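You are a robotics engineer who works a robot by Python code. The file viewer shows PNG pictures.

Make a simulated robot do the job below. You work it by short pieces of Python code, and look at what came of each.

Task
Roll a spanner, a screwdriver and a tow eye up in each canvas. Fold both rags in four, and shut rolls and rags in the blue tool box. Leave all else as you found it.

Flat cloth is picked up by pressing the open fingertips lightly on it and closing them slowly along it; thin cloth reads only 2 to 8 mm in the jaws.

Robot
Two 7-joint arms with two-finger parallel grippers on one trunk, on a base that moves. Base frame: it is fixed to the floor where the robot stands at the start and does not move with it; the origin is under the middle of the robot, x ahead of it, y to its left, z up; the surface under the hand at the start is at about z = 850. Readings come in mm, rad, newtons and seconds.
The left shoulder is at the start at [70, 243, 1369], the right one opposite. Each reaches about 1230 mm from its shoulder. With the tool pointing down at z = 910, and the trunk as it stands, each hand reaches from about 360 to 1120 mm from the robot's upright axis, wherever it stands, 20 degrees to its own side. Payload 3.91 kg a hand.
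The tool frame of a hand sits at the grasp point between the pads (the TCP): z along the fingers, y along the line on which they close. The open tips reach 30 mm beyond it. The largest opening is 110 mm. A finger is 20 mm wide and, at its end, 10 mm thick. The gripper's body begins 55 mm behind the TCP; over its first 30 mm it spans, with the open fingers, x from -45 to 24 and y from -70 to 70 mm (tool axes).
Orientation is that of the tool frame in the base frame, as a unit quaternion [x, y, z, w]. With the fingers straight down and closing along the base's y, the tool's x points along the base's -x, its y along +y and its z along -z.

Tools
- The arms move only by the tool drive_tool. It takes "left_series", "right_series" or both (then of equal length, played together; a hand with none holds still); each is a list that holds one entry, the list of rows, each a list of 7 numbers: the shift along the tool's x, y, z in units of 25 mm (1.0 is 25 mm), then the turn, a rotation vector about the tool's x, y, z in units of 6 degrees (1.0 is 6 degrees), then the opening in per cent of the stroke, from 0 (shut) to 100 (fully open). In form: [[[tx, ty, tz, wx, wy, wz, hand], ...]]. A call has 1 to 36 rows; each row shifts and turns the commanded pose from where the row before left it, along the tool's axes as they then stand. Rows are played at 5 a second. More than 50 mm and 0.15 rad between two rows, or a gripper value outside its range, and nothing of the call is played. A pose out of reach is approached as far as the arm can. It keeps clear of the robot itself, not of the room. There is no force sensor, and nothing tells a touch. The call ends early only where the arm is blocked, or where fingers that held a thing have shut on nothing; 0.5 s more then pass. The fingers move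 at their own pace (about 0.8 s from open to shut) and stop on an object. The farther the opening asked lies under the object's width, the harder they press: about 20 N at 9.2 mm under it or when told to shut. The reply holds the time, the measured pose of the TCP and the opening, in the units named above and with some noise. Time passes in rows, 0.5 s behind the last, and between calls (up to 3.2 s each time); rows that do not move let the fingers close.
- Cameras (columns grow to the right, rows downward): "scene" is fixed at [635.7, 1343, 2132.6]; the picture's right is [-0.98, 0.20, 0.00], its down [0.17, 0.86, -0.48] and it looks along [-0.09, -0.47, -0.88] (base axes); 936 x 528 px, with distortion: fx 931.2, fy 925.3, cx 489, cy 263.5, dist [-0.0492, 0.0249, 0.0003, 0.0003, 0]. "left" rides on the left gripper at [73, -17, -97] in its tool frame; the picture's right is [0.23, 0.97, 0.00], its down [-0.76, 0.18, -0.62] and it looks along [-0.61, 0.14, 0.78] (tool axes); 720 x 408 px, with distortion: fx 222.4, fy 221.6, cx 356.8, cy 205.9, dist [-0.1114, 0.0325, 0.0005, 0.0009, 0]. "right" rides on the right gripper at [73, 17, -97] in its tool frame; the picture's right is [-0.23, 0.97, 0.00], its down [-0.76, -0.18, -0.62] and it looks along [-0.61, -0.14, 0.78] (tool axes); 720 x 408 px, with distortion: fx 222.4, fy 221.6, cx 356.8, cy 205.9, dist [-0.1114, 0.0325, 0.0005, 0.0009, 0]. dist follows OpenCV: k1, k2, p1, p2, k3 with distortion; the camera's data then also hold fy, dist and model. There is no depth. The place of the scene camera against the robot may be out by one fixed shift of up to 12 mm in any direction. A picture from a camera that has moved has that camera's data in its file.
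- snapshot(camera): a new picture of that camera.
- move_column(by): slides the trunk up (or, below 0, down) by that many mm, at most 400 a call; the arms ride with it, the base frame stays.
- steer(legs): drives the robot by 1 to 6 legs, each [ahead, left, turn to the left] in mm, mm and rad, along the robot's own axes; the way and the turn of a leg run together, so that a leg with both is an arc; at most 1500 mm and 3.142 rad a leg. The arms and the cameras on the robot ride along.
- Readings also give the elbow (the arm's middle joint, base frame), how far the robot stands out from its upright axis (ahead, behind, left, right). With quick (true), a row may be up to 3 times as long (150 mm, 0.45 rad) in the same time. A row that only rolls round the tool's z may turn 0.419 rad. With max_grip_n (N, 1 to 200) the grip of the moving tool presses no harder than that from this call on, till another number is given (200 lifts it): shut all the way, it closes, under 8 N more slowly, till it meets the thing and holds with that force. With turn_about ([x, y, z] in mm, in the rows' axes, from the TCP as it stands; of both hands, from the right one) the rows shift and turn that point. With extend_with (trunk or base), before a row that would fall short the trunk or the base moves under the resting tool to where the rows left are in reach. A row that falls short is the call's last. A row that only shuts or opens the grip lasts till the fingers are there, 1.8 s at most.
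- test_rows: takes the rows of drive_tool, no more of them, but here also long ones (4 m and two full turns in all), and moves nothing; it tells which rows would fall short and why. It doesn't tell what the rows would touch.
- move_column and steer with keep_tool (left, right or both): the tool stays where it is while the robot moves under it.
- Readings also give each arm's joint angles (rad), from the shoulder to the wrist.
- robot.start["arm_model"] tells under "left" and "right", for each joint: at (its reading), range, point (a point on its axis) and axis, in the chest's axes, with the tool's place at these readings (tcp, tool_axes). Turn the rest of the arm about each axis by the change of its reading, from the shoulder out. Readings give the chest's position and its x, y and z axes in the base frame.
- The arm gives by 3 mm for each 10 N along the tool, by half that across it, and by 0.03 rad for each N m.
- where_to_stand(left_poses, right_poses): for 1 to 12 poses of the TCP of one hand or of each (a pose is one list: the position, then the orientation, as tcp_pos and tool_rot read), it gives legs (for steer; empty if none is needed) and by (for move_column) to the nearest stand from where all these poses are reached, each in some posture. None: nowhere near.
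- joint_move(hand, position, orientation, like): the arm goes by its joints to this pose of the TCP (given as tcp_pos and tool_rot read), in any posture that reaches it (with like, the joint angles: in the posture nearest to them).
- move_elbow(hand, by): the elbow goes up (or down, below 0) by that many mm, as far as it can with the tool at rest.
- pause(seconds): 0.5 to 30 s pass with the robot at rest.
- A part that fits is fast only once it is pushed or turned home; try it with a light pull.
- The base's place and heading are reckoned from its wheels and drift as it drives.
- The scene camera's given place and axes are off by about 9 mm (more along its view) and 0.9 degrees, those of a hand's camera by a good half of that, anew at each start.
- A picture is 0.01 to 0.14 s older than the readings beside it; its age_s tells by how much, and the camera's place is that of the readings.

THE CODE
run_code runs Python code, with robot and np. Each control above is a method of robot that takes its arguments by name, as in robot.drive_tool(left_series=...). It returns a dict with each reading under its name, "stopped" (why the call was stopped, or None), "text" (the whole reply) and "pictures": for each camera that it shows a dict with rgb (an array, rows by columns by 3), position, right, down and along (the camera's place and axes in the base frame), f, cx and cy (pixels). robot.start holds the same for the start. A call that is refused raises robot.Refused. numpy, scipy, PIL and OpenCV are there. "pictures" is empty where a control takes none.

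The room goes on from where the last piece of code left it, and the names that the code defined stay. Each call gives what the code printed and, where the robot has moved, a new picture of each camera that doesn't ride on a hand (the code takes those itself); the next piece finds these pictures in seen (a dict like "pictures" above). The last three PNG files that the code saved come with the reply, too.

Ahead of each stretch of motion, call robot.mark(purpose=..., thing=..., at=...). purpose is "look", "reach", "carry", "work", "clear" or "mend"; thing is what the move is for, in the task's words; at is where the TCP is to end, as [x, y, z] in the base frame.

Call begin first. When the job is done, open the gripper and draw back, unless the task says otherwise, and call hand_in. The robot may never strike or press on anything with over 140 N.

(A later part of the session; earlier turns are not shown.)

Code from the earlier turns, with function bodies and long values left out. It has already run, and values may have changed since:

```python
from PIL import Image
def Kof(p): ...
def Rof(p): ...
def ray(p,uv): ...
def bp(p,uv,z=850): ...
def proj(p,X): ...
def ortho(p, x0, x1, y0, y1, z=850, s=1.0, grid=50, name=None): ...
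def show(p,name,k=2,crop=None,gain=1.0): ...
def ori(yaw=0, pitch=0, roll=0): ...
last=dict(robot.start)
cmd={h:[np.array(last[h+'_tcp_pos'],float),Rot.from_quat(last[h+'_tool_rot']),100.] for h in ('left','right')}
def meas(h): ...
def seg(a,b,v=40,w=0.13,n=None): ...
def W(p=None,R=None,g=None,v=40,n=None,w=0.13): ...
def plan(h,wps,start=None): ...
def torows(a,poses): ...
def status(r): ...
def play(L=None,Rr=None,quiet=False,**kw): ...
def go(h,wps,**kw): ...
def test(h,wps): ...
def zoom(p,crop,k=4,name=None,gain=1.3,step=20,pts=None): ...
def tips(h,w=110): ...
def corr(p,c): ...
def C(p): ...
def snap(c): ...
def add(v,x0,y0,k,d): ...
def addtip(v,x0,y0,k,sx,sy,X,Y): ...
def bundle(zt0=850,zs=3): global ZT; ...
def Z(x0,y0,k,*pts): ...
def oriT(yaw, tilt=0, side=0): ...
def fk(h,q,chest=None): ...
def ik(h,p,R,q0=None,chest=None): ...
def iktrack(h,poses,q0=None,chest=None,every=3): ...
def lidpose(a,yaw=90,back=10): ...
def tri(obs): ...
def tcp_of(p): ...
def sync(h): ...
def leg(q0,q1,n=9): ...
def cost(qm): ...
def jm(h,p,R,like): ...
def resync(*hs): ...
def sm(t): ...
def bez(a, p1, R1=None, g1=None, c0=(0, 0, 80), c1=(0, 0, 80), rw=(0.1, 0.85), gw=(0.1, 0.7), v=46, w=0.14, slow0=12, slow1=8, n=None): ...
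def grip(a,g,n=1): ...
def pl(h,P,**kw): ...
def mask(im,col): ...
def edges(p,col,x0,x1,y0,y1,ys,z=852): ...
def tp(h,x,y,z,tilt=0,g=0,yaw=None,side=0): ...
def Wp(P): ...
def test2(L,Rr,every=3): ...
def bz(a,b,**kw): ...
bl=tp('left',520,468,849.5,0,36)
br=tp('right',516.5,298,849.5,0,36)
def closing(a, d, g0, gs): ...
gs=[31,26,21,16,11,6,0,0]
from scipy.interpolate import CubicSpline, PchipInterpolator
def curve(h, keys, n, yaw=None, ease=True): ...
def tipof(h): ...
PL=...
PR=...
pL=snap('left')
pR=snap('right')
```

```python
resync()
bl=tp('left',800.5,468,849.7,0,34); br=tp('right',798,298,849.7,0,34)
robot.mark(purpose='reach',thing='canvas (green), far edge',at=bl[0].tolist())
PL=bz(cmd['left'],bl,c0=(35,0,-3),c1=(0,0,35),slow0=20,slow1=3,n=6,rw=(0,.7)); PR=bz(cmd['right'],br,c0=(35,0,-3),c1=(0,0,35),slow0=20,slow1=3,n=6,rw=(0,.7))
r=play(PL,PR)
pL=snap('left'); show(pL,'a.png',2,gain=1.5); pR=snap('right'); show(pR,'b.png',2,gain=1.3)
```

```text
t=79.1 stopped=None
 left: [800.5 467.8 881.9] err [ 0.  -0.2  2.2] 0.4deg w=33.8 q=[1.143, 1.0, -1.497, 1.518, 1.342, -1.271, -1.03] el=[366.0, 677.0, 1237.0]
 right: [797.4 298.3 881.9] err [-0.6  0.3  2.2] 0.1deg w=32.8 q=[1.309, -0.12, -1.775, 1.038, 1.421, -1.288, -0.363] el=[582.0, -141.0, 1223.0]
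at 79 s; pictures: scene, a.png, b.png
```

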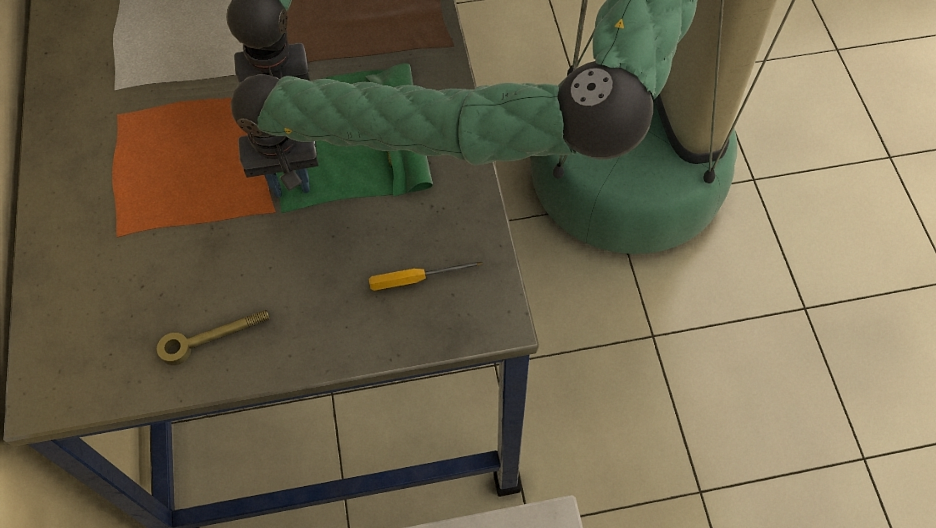

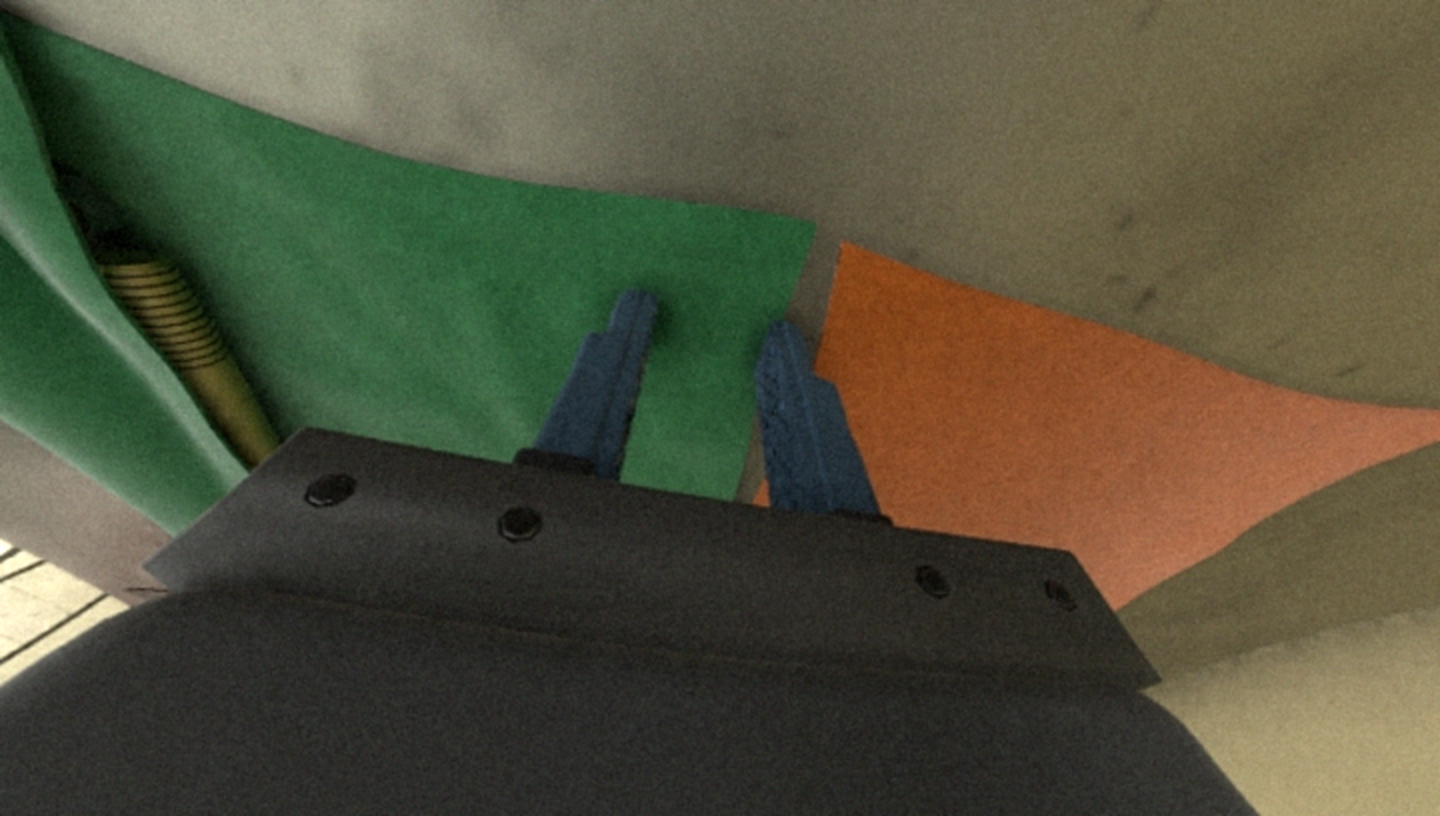

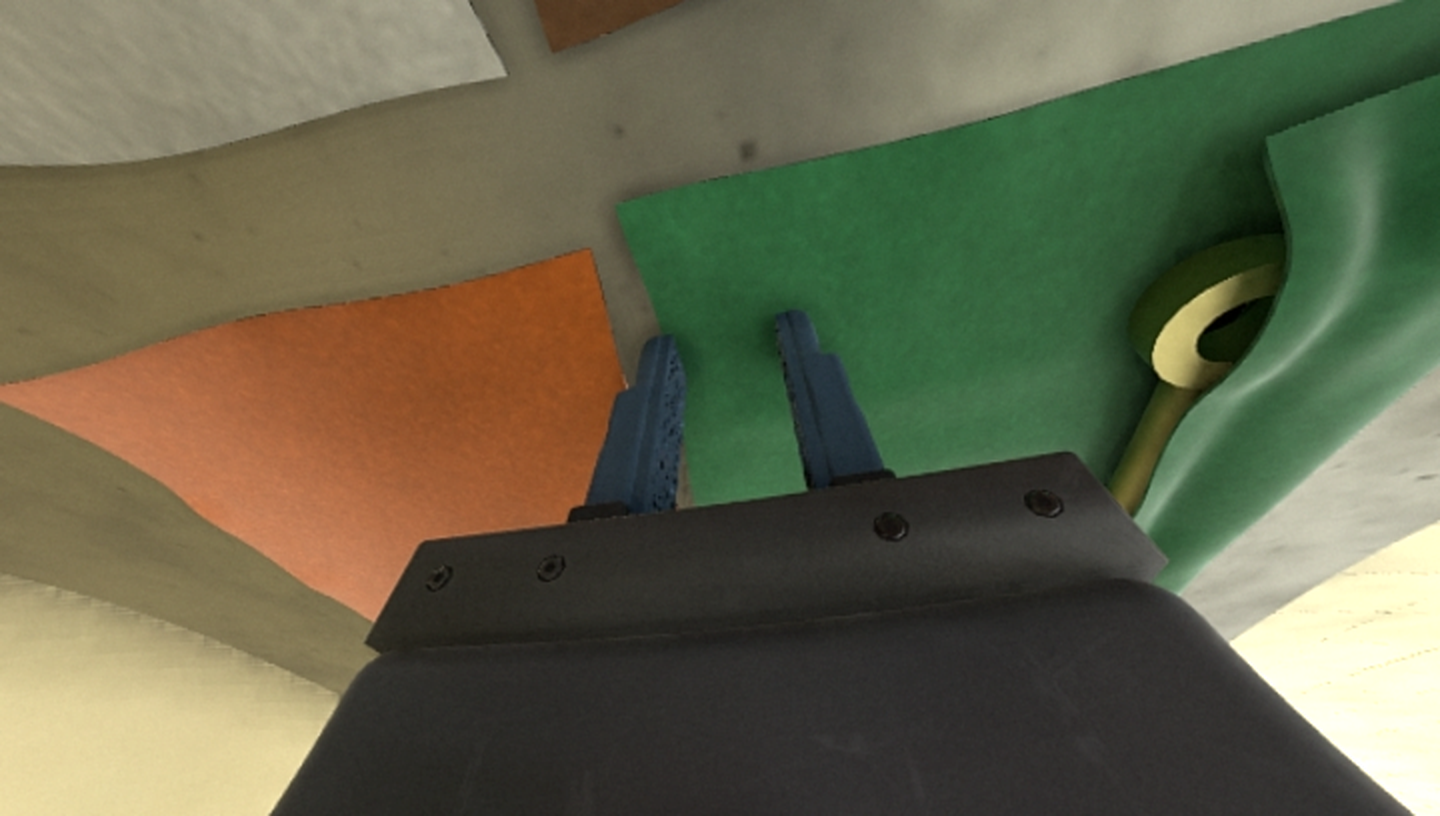

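```python
gs=[29,24,19,14,9,4,0,0]
r=play(closing(cmd['left'],[-.9,0,0],34,gs),closing(cmd['right'],[-.9,0,0],34,gs))
if min(last['left_gripper_width'],last['right_gripper_width'])>1.8:
    xl,xr=tipof('left')[0],tipof('right')[0]
    PL=curve('left',[(xl,468,849.7,0,0),(770,468,908,6,0),(715,468,972,15,0),(640,468,997,24,0),(570,468,972,32,0),(527,468,917,38,0),(517,468,868,42,0)],17)
    PR=curve('right',[(xr,298,849.7,0,0),(770,298,903,6,0),(722,298,957,15,0),(656,298,979,24,0),(594,298,958,32,0),(557,298,912,38,0),(547,298,868,42,0)],17)
    if test2(PL,PR,2):
        robot.mark(purpose='work',thing='canvas (green): wind it round the tools',at=PL[-1][0].tolist())
        r=play(PL,PR)
pL=snap('left'); show(pL,'a.png',2,gain=1.5); pR=snap('right'); show(pR,'b.png',2,gain=1.3)
zoom(snap('scene'),(250,0,530,240),4,'c.png',gain=1.5)
```

```text
t=81.0 stopped=None
 left: [786.  467.4 881.9] err [ 0.8 -0.6  2.2] 0.3deg w=0.0 q=[1.133, 1.025, -1.496, 1.56, 1.333, -1.26, -1.007] el=[354.0, 685.0, 1238.0]
 right: [782.8 299.2 881.9] err [0.1 1.2 2.2] 0.2deg w=3.2 q=[1.318, -0.11, -1.794, 1.087, 1.421, -1.276, -0.323] el=[584.0, -147.0, 1227.0]
at 81 s; pictures: scene, a.png, b.png, c.png
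```

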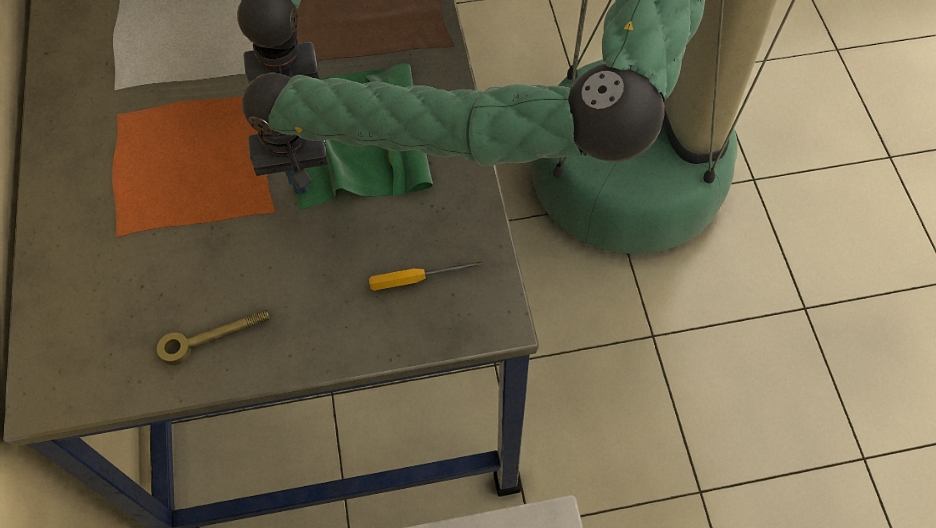

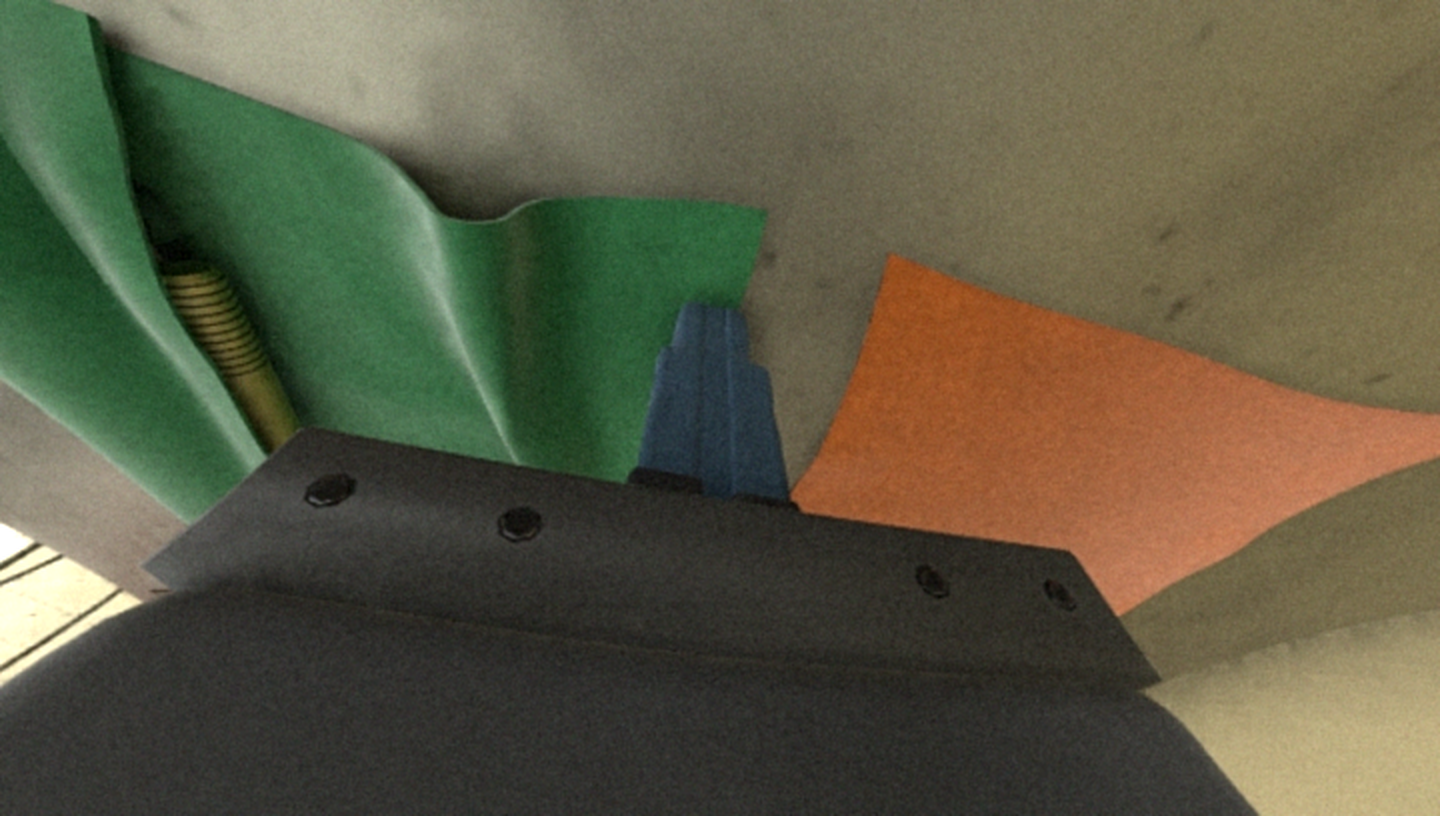

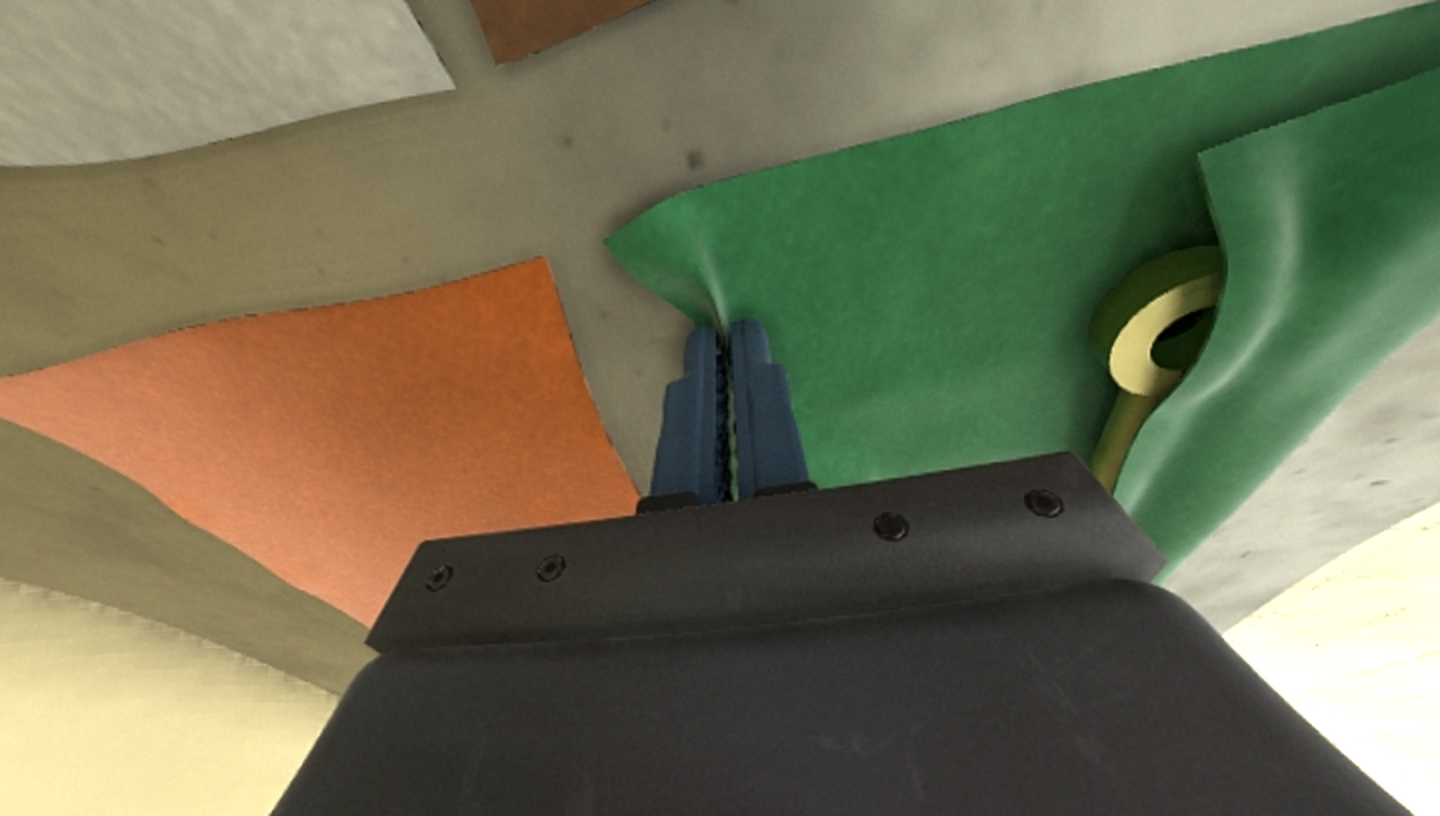

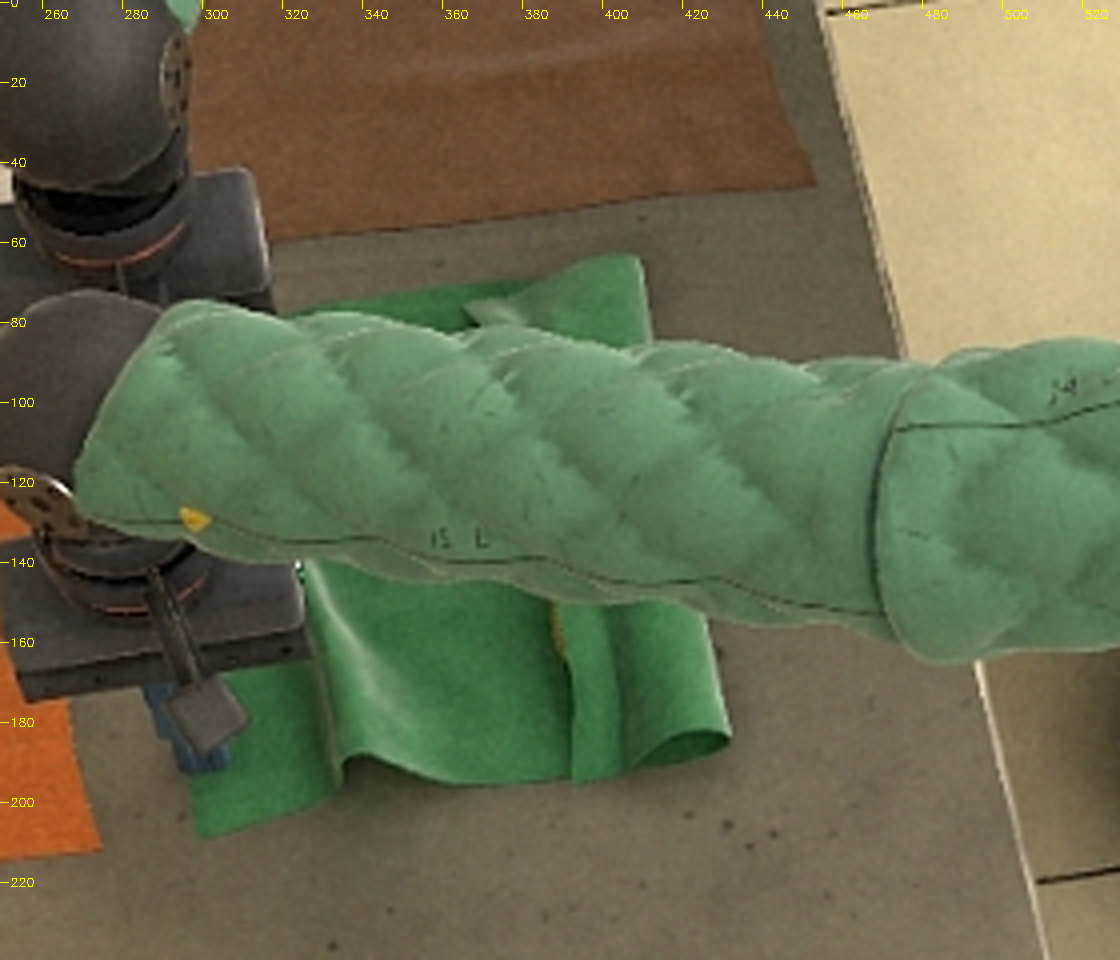

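```python
for h,p in (('left',pL),('right',pR)):
    with np.printoptions(precision=2): print(h,np.degrees(meas(h)[1].apply([0,0,1])[:2]),np.degrees(tcp_of(p)[1].apply([0,0,1])[:2]))
ortho(pL,680,860,400,540,z=852,s=6,grid=10,name='a.png')
```

```text
left [ 0.08 -0.24] [ 0.13 -0.2 ]
right [0.16 0.  ] [ 0.38 -0.02]
at 81 s; pictures: a.png
```

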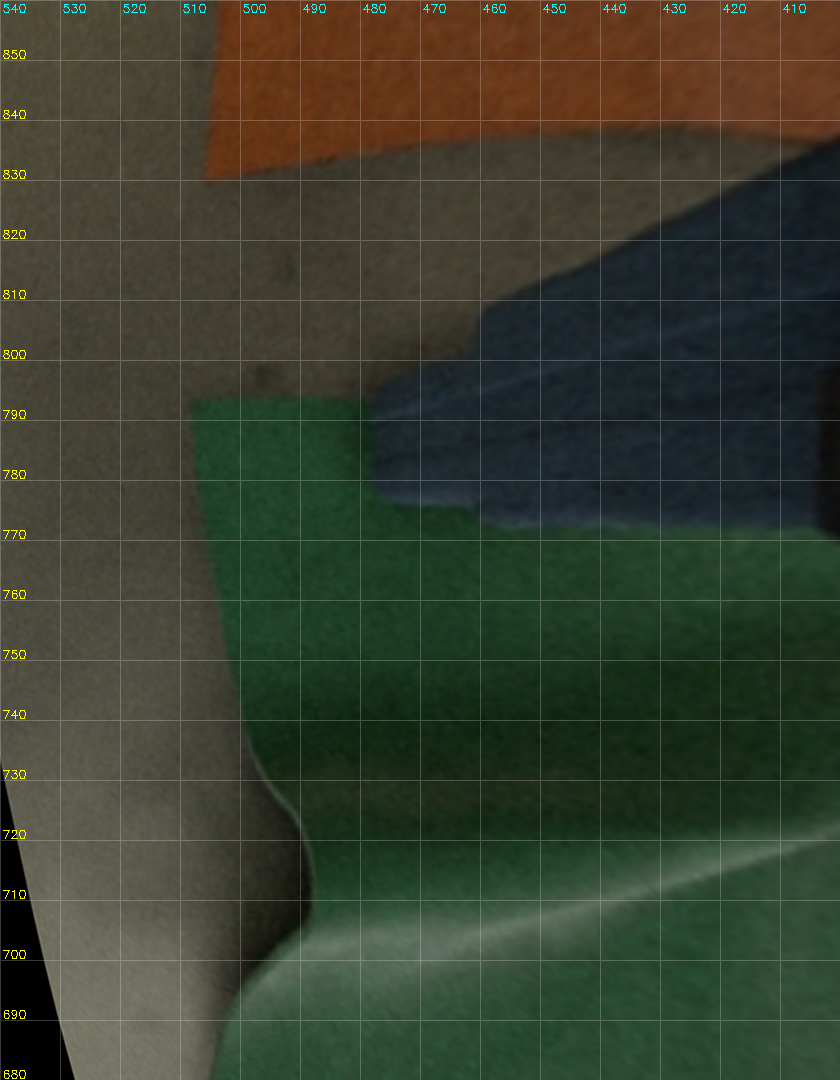

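```python
robot.mark(purpose='mend',thing='canvas (green), far edge: pinch again',at=[785,468,879])
P=[tp('left',785,468,857,0,0),tp('left',774,468,859,0,26),tp('left',765,468,857,0,44),tp('left',765,468,852,0,44),tp('left',765,468,848.8,0,44),tp('left',765,468,848.8,0,44)]
P+=closing(P[-1],[.7,0,0],44,[39,34,29,24,19,14,9,4,0,0])
r=pl('left',P)
pL=snap('left'); show(pL,'a.png',2,gain=1.5)
```

```text
t=84.6 stopped=None
 left: [781.2 467.3 881.5] err [ 0.8 -0.7  2.7] 0.3deg w=8.3 q=[1.122, 1.028, -1.485, 1.567, 1.326, -1.271, -1.005] el=[352.0, 686.0, 1236.0]
 right: [782.6 299.1 881.9] err [-0.1  1.1  2.2] 0.3deg w=3.2 q=[1.318, -0.112, -1.794, 1.084, 1.421, -1.278, -0.326] el=[583.9, -146.0, 1227.0]
at 85 s; pictures: scene, a.png
```

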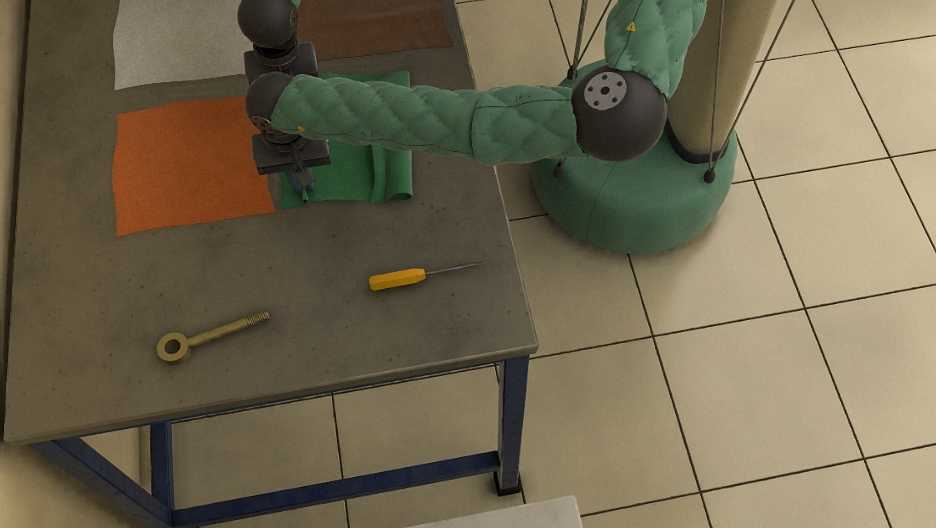

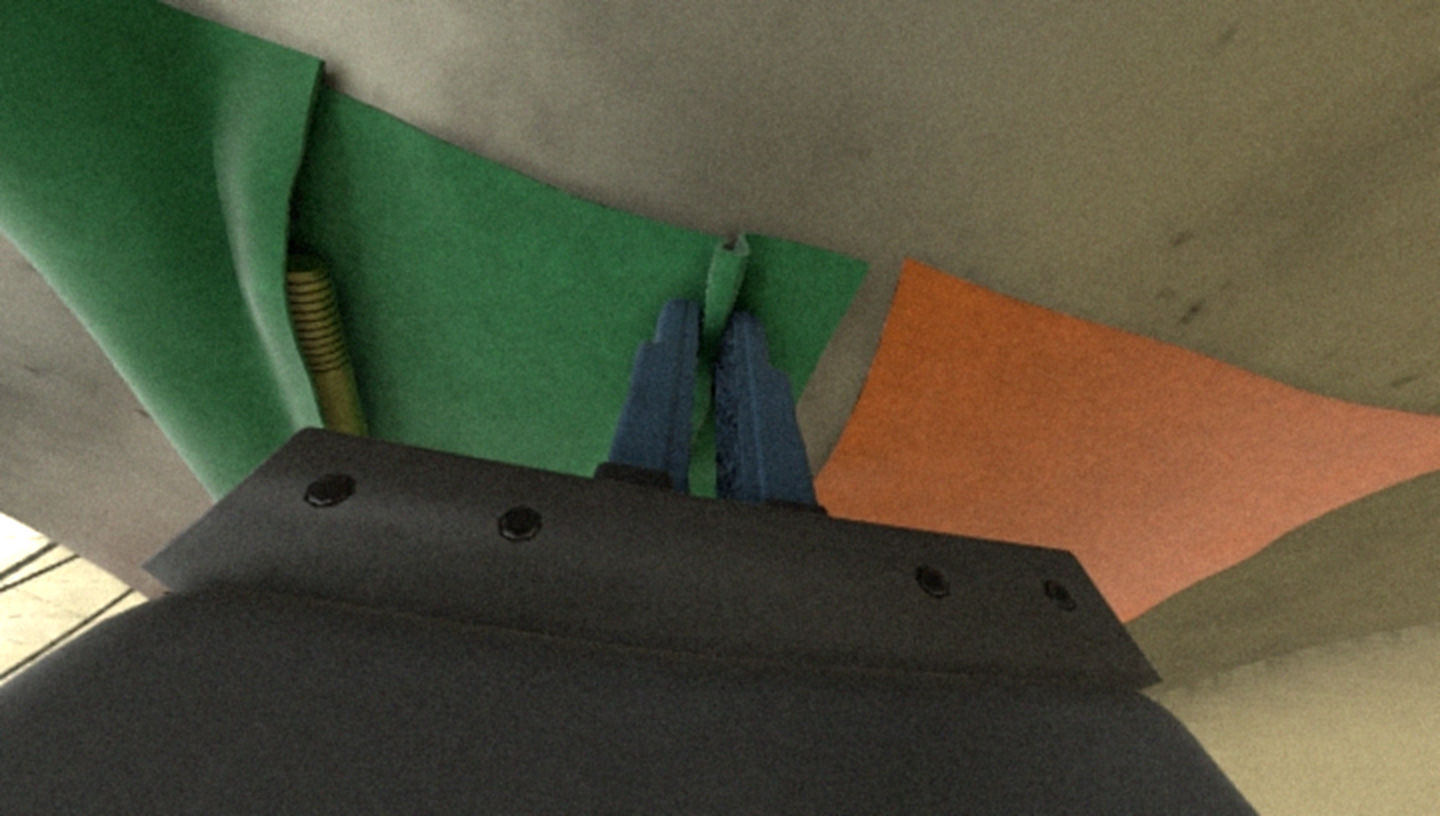

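```python
pR=snap('right'); show(pR,'b.png',2,gain=1.3); S=snap('scene')
zoom(S,(250,0,530,240),4,'c.png',gain=1.5)
a=ortho(pL,560,860,380,560,z=856,s=3,grid=20); b=ortho(pR,560,860,200,380,z=856,s=3,grid=20)
Image.fromarray(np.clip(np.hstack([a*1.5,b*1.2]),0,255).astype(np.uint8)).save('a.png')
```

```text
at 85 s; pictures: b.png, c.png, a.png
```

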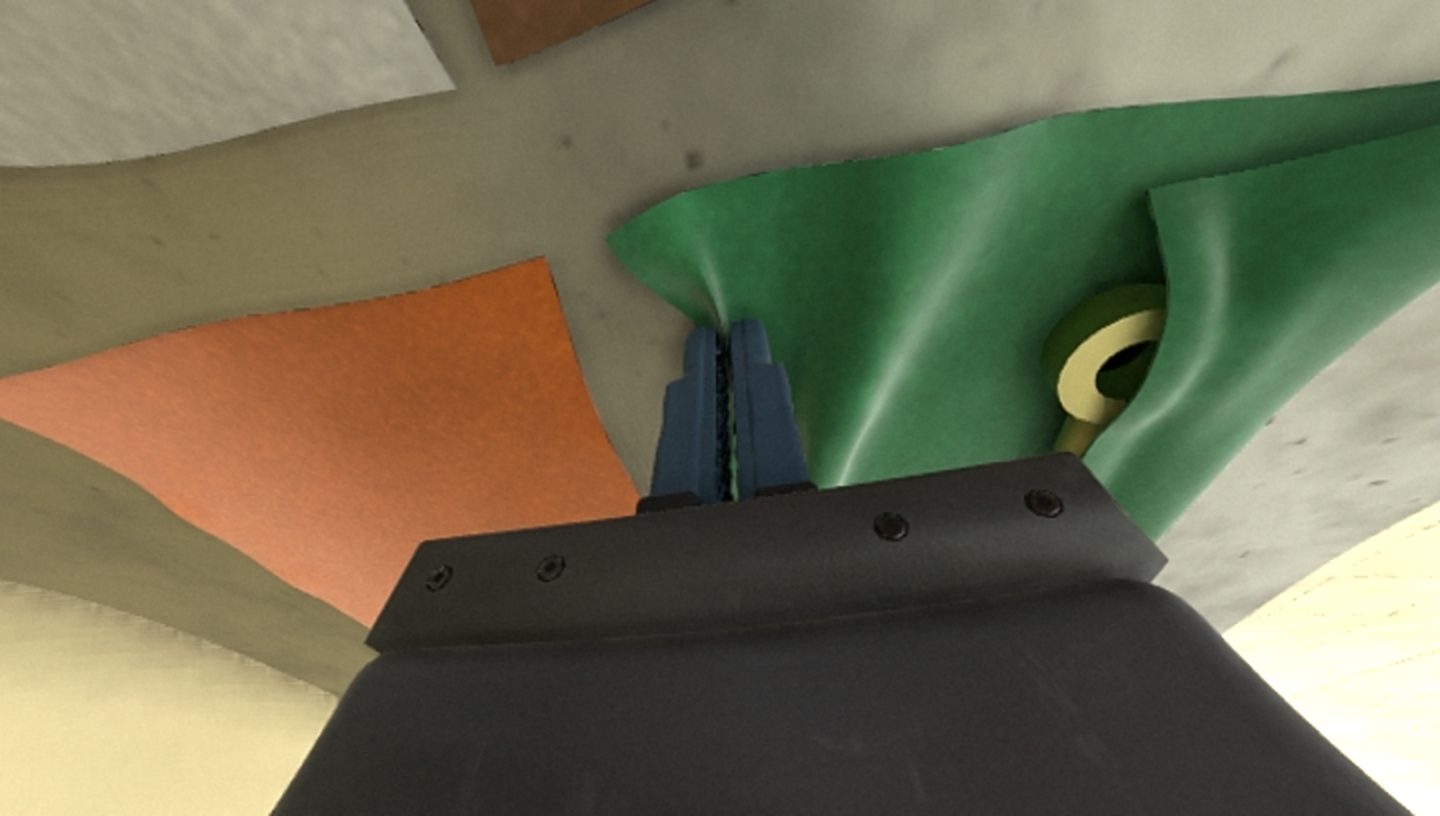

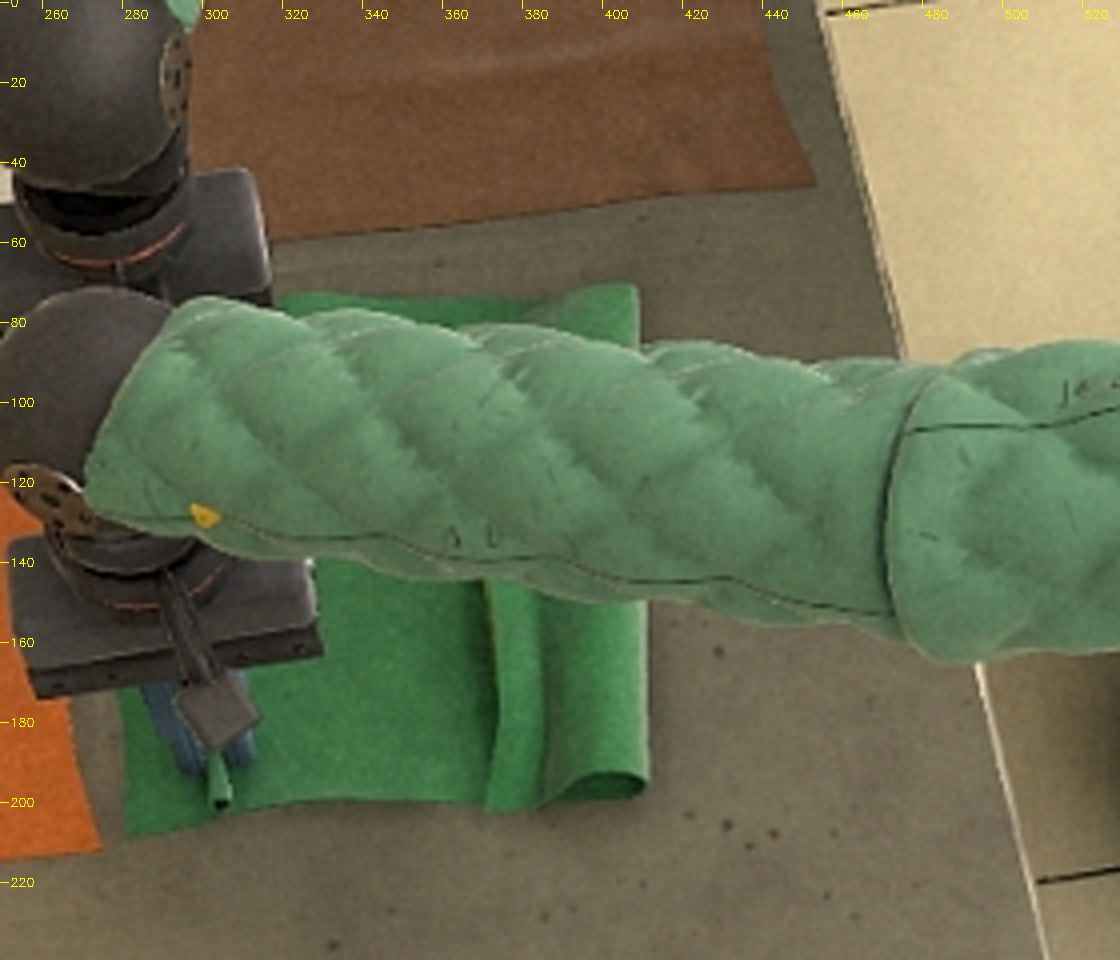

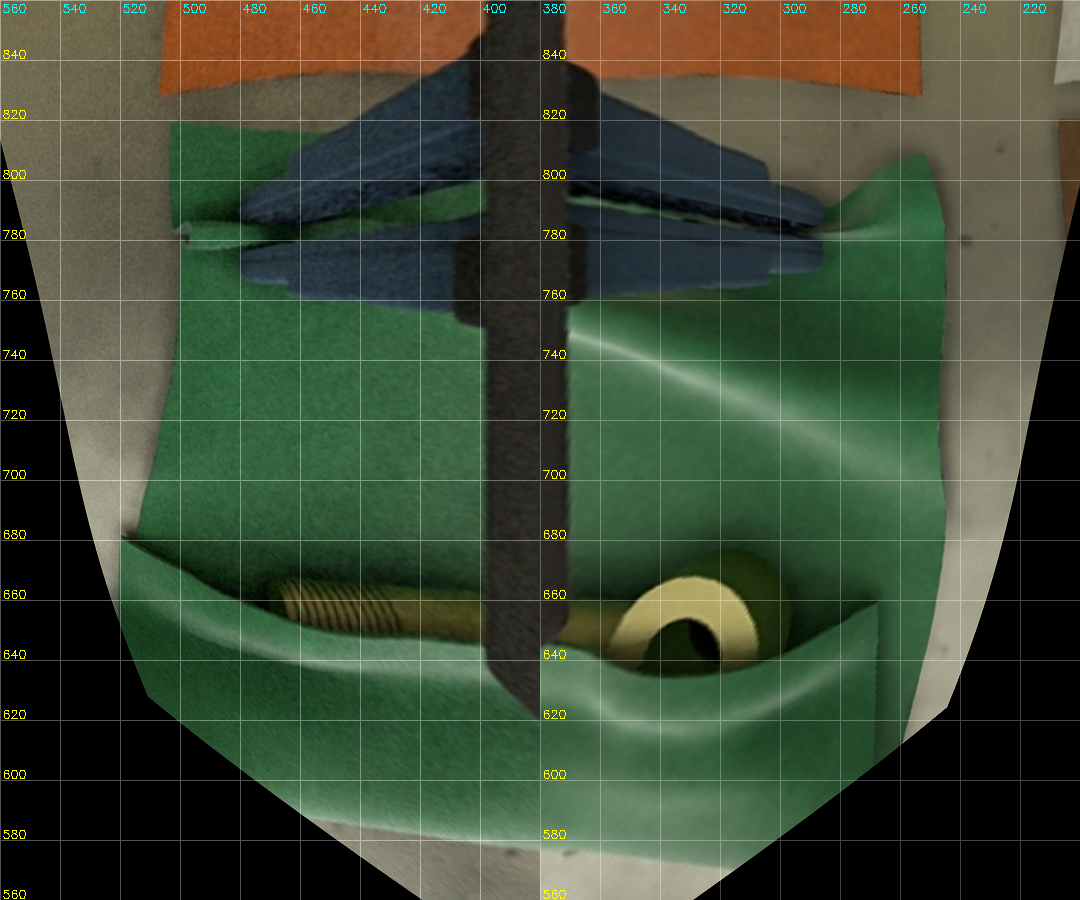

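```python
xl,xr=tipof('left')[0],tipof('right')[0]
PL=curve('left',[(xl,468,848.8,0,0),(768,470,898,6,0),(725,473,948,15,0),(662,476,968,24,0),(606,478,948,32,0),(576,478,908,38,0),(568,478,870,42,0)],16)
PR=curve('right',[(xr,298,849.7,0,0),(772,300,900,6,0),(730,303,952,15,0),(666,306,972,24,0),(608,308,950,32,0),(577,308,908,38,0),(568,308,870,42,0)],16)
if test2(PL,PR,2):
    robot.mark(purpose='work',thing='canvas (green): wind it round the tools',at=PL[-1][0].tolist())
    r=play(PL,PR)
pL=snap('left'); show(pL,'a.png',2,gain=1.5); pR=snap('right'); show(pR,'b.png',2,gain=1.3)
zoom(snap('scene'),(250,0,530,240),4,'c.png',gain=1.5)
```

```text
every row is in reach
t=88.3 stopped=None
 left: [548.5 477.3 892.3] err [ 0.6 -0.7  0. ] 0.4deg w=8.1 q=[0.81, 1.491, -1.571, 2.225, 0.11, -0.737, -0.084] el=[128.1, 779.0, 1313.0]
 right: [547.6 308.2 892.9] err [-0.3  0.2  0.6] 0.3deg w=2.5 q=[1.403, -0.183, -2.094, 1.756, 0.644, -1.527, 0.642] el=[585.0, -113.0, 1262.0]
at 88 s; pictures: scene, a.png, b.png, c.png
```

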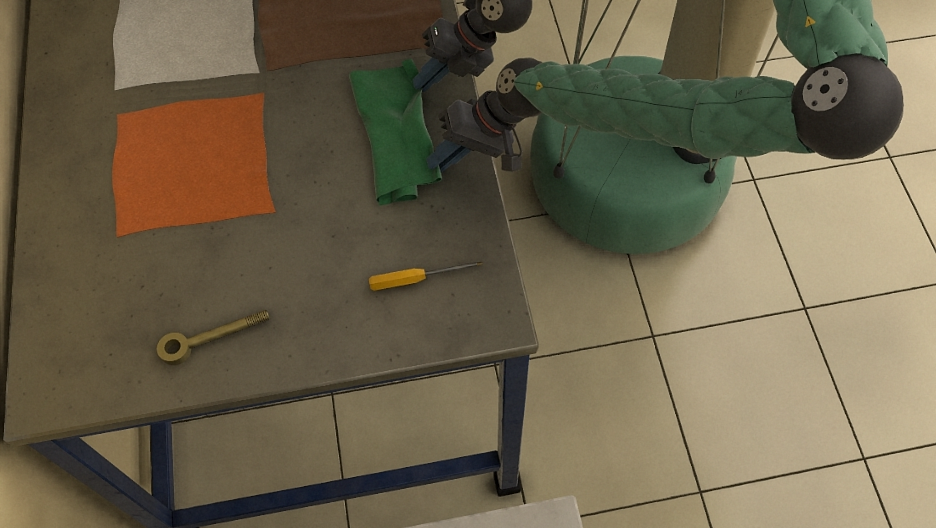

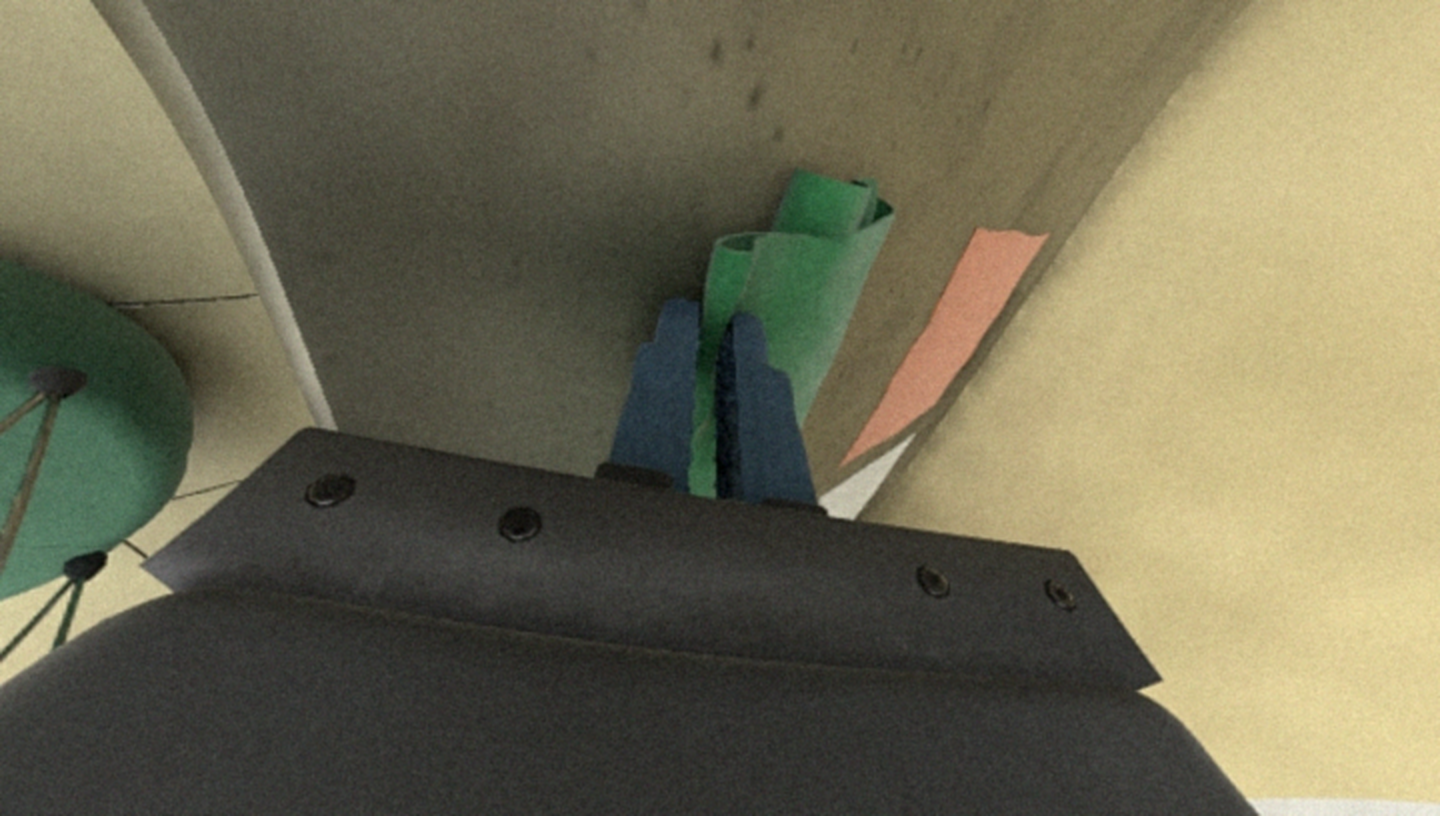

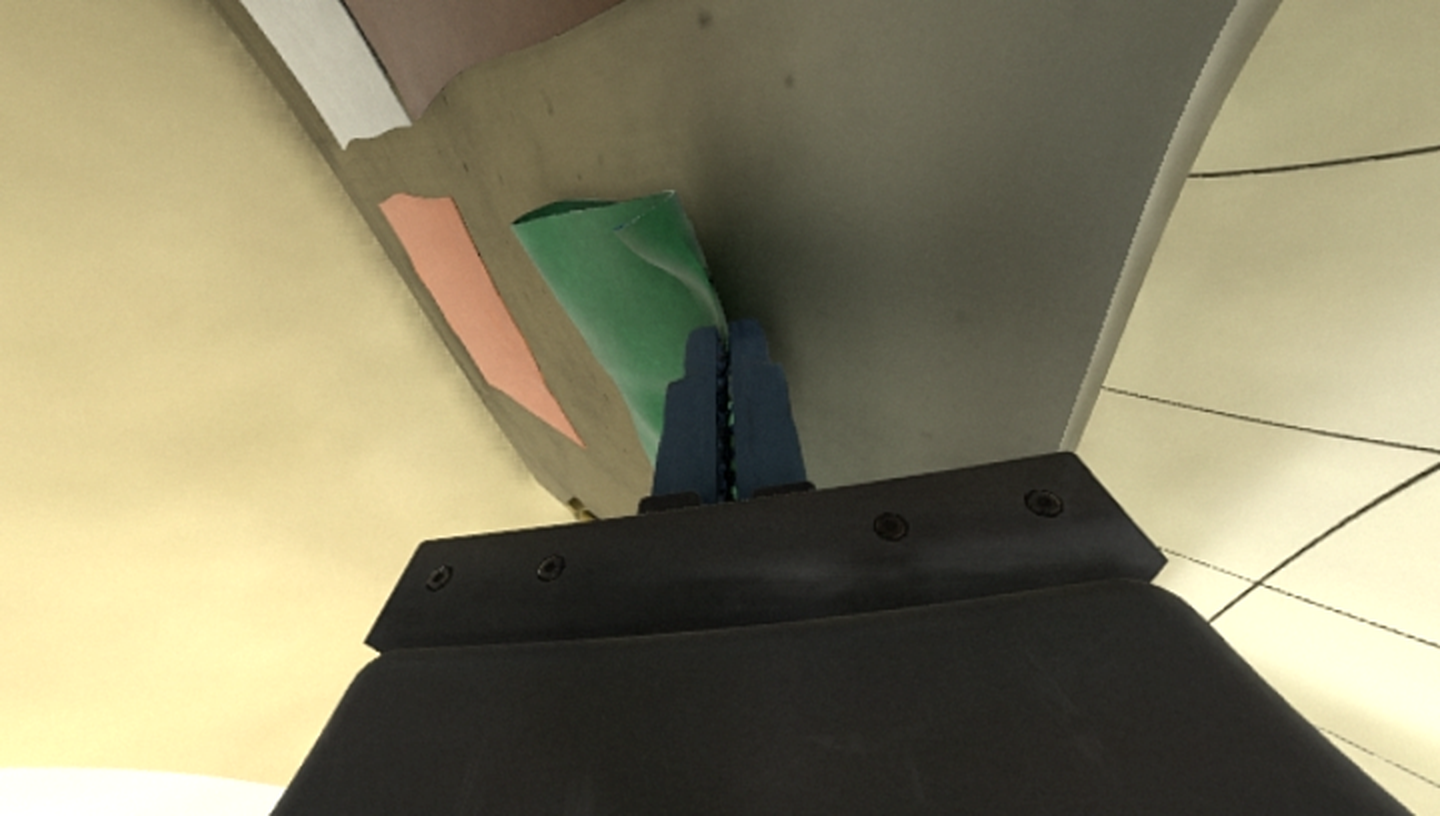

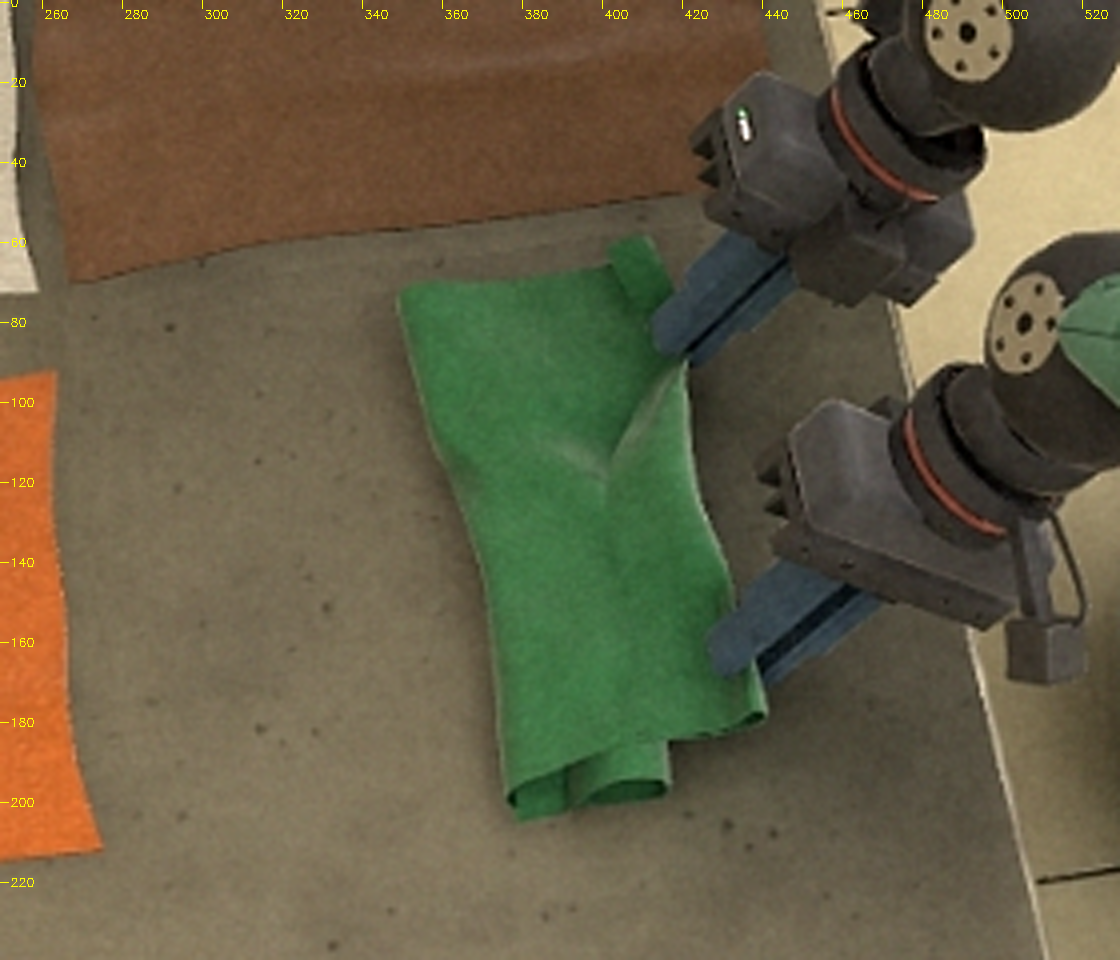

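```python
PL=curve('left',[(568,478,870,42,0),(565,482,865,44,0),(563,486,862,45,0)],3)
PR=curve('right',[(568,308,870,42,0),(563,312,865,44,0),(558,316,862,45,0)],3)
r=play(PL,PR,quiet=True)
robot.mark(purpose='clear',thing='canvas (green)',at=[500,480,960])
PL=curve('left',[(563,486,862,45,0),(568,486,869,45,26),(540,486,876,42,30),(510,484,900,32,40),(510,480,950,18,60)],9)
PR=curve('right',[(558,316,862,45,0),(564,316,870,45,24),(538,314,877,42,28),(510,290,902,32,34),(510,230,955,18,40)],9)
r=play(PL,PR)
pL=snap('left'); show(pL,'a.png',2,gain=1.5); pR=snap('right'); show(pR,'b.png',2,gain=1.3)
S=snap('scene'); zoom(S,(250,0,530,240),4,'c.png',gain=1.5)
```

```text
t=92.4 stopped=None
 left: [501.5 479.8 978.6] err [ 0.8 -0.2  0.1] 0.3deg w=59.6 q=[0.897, 1.595, -1.408, 2.335, 0.934, -0.991, -0.635] el=[92.0, 784.0, 1359.0]
 right: [500.5 230.1 984.3] err [-0.2  0.1  0.8] 0.3deg w=41.0 q=[1.389, 0.058, -1.831, 2.002, 0.995, -1.543, 0.454] el=[601.0, -238.0, 1262.0]
at 92 s; pictures: scene, a.png, b.png, c.png
```

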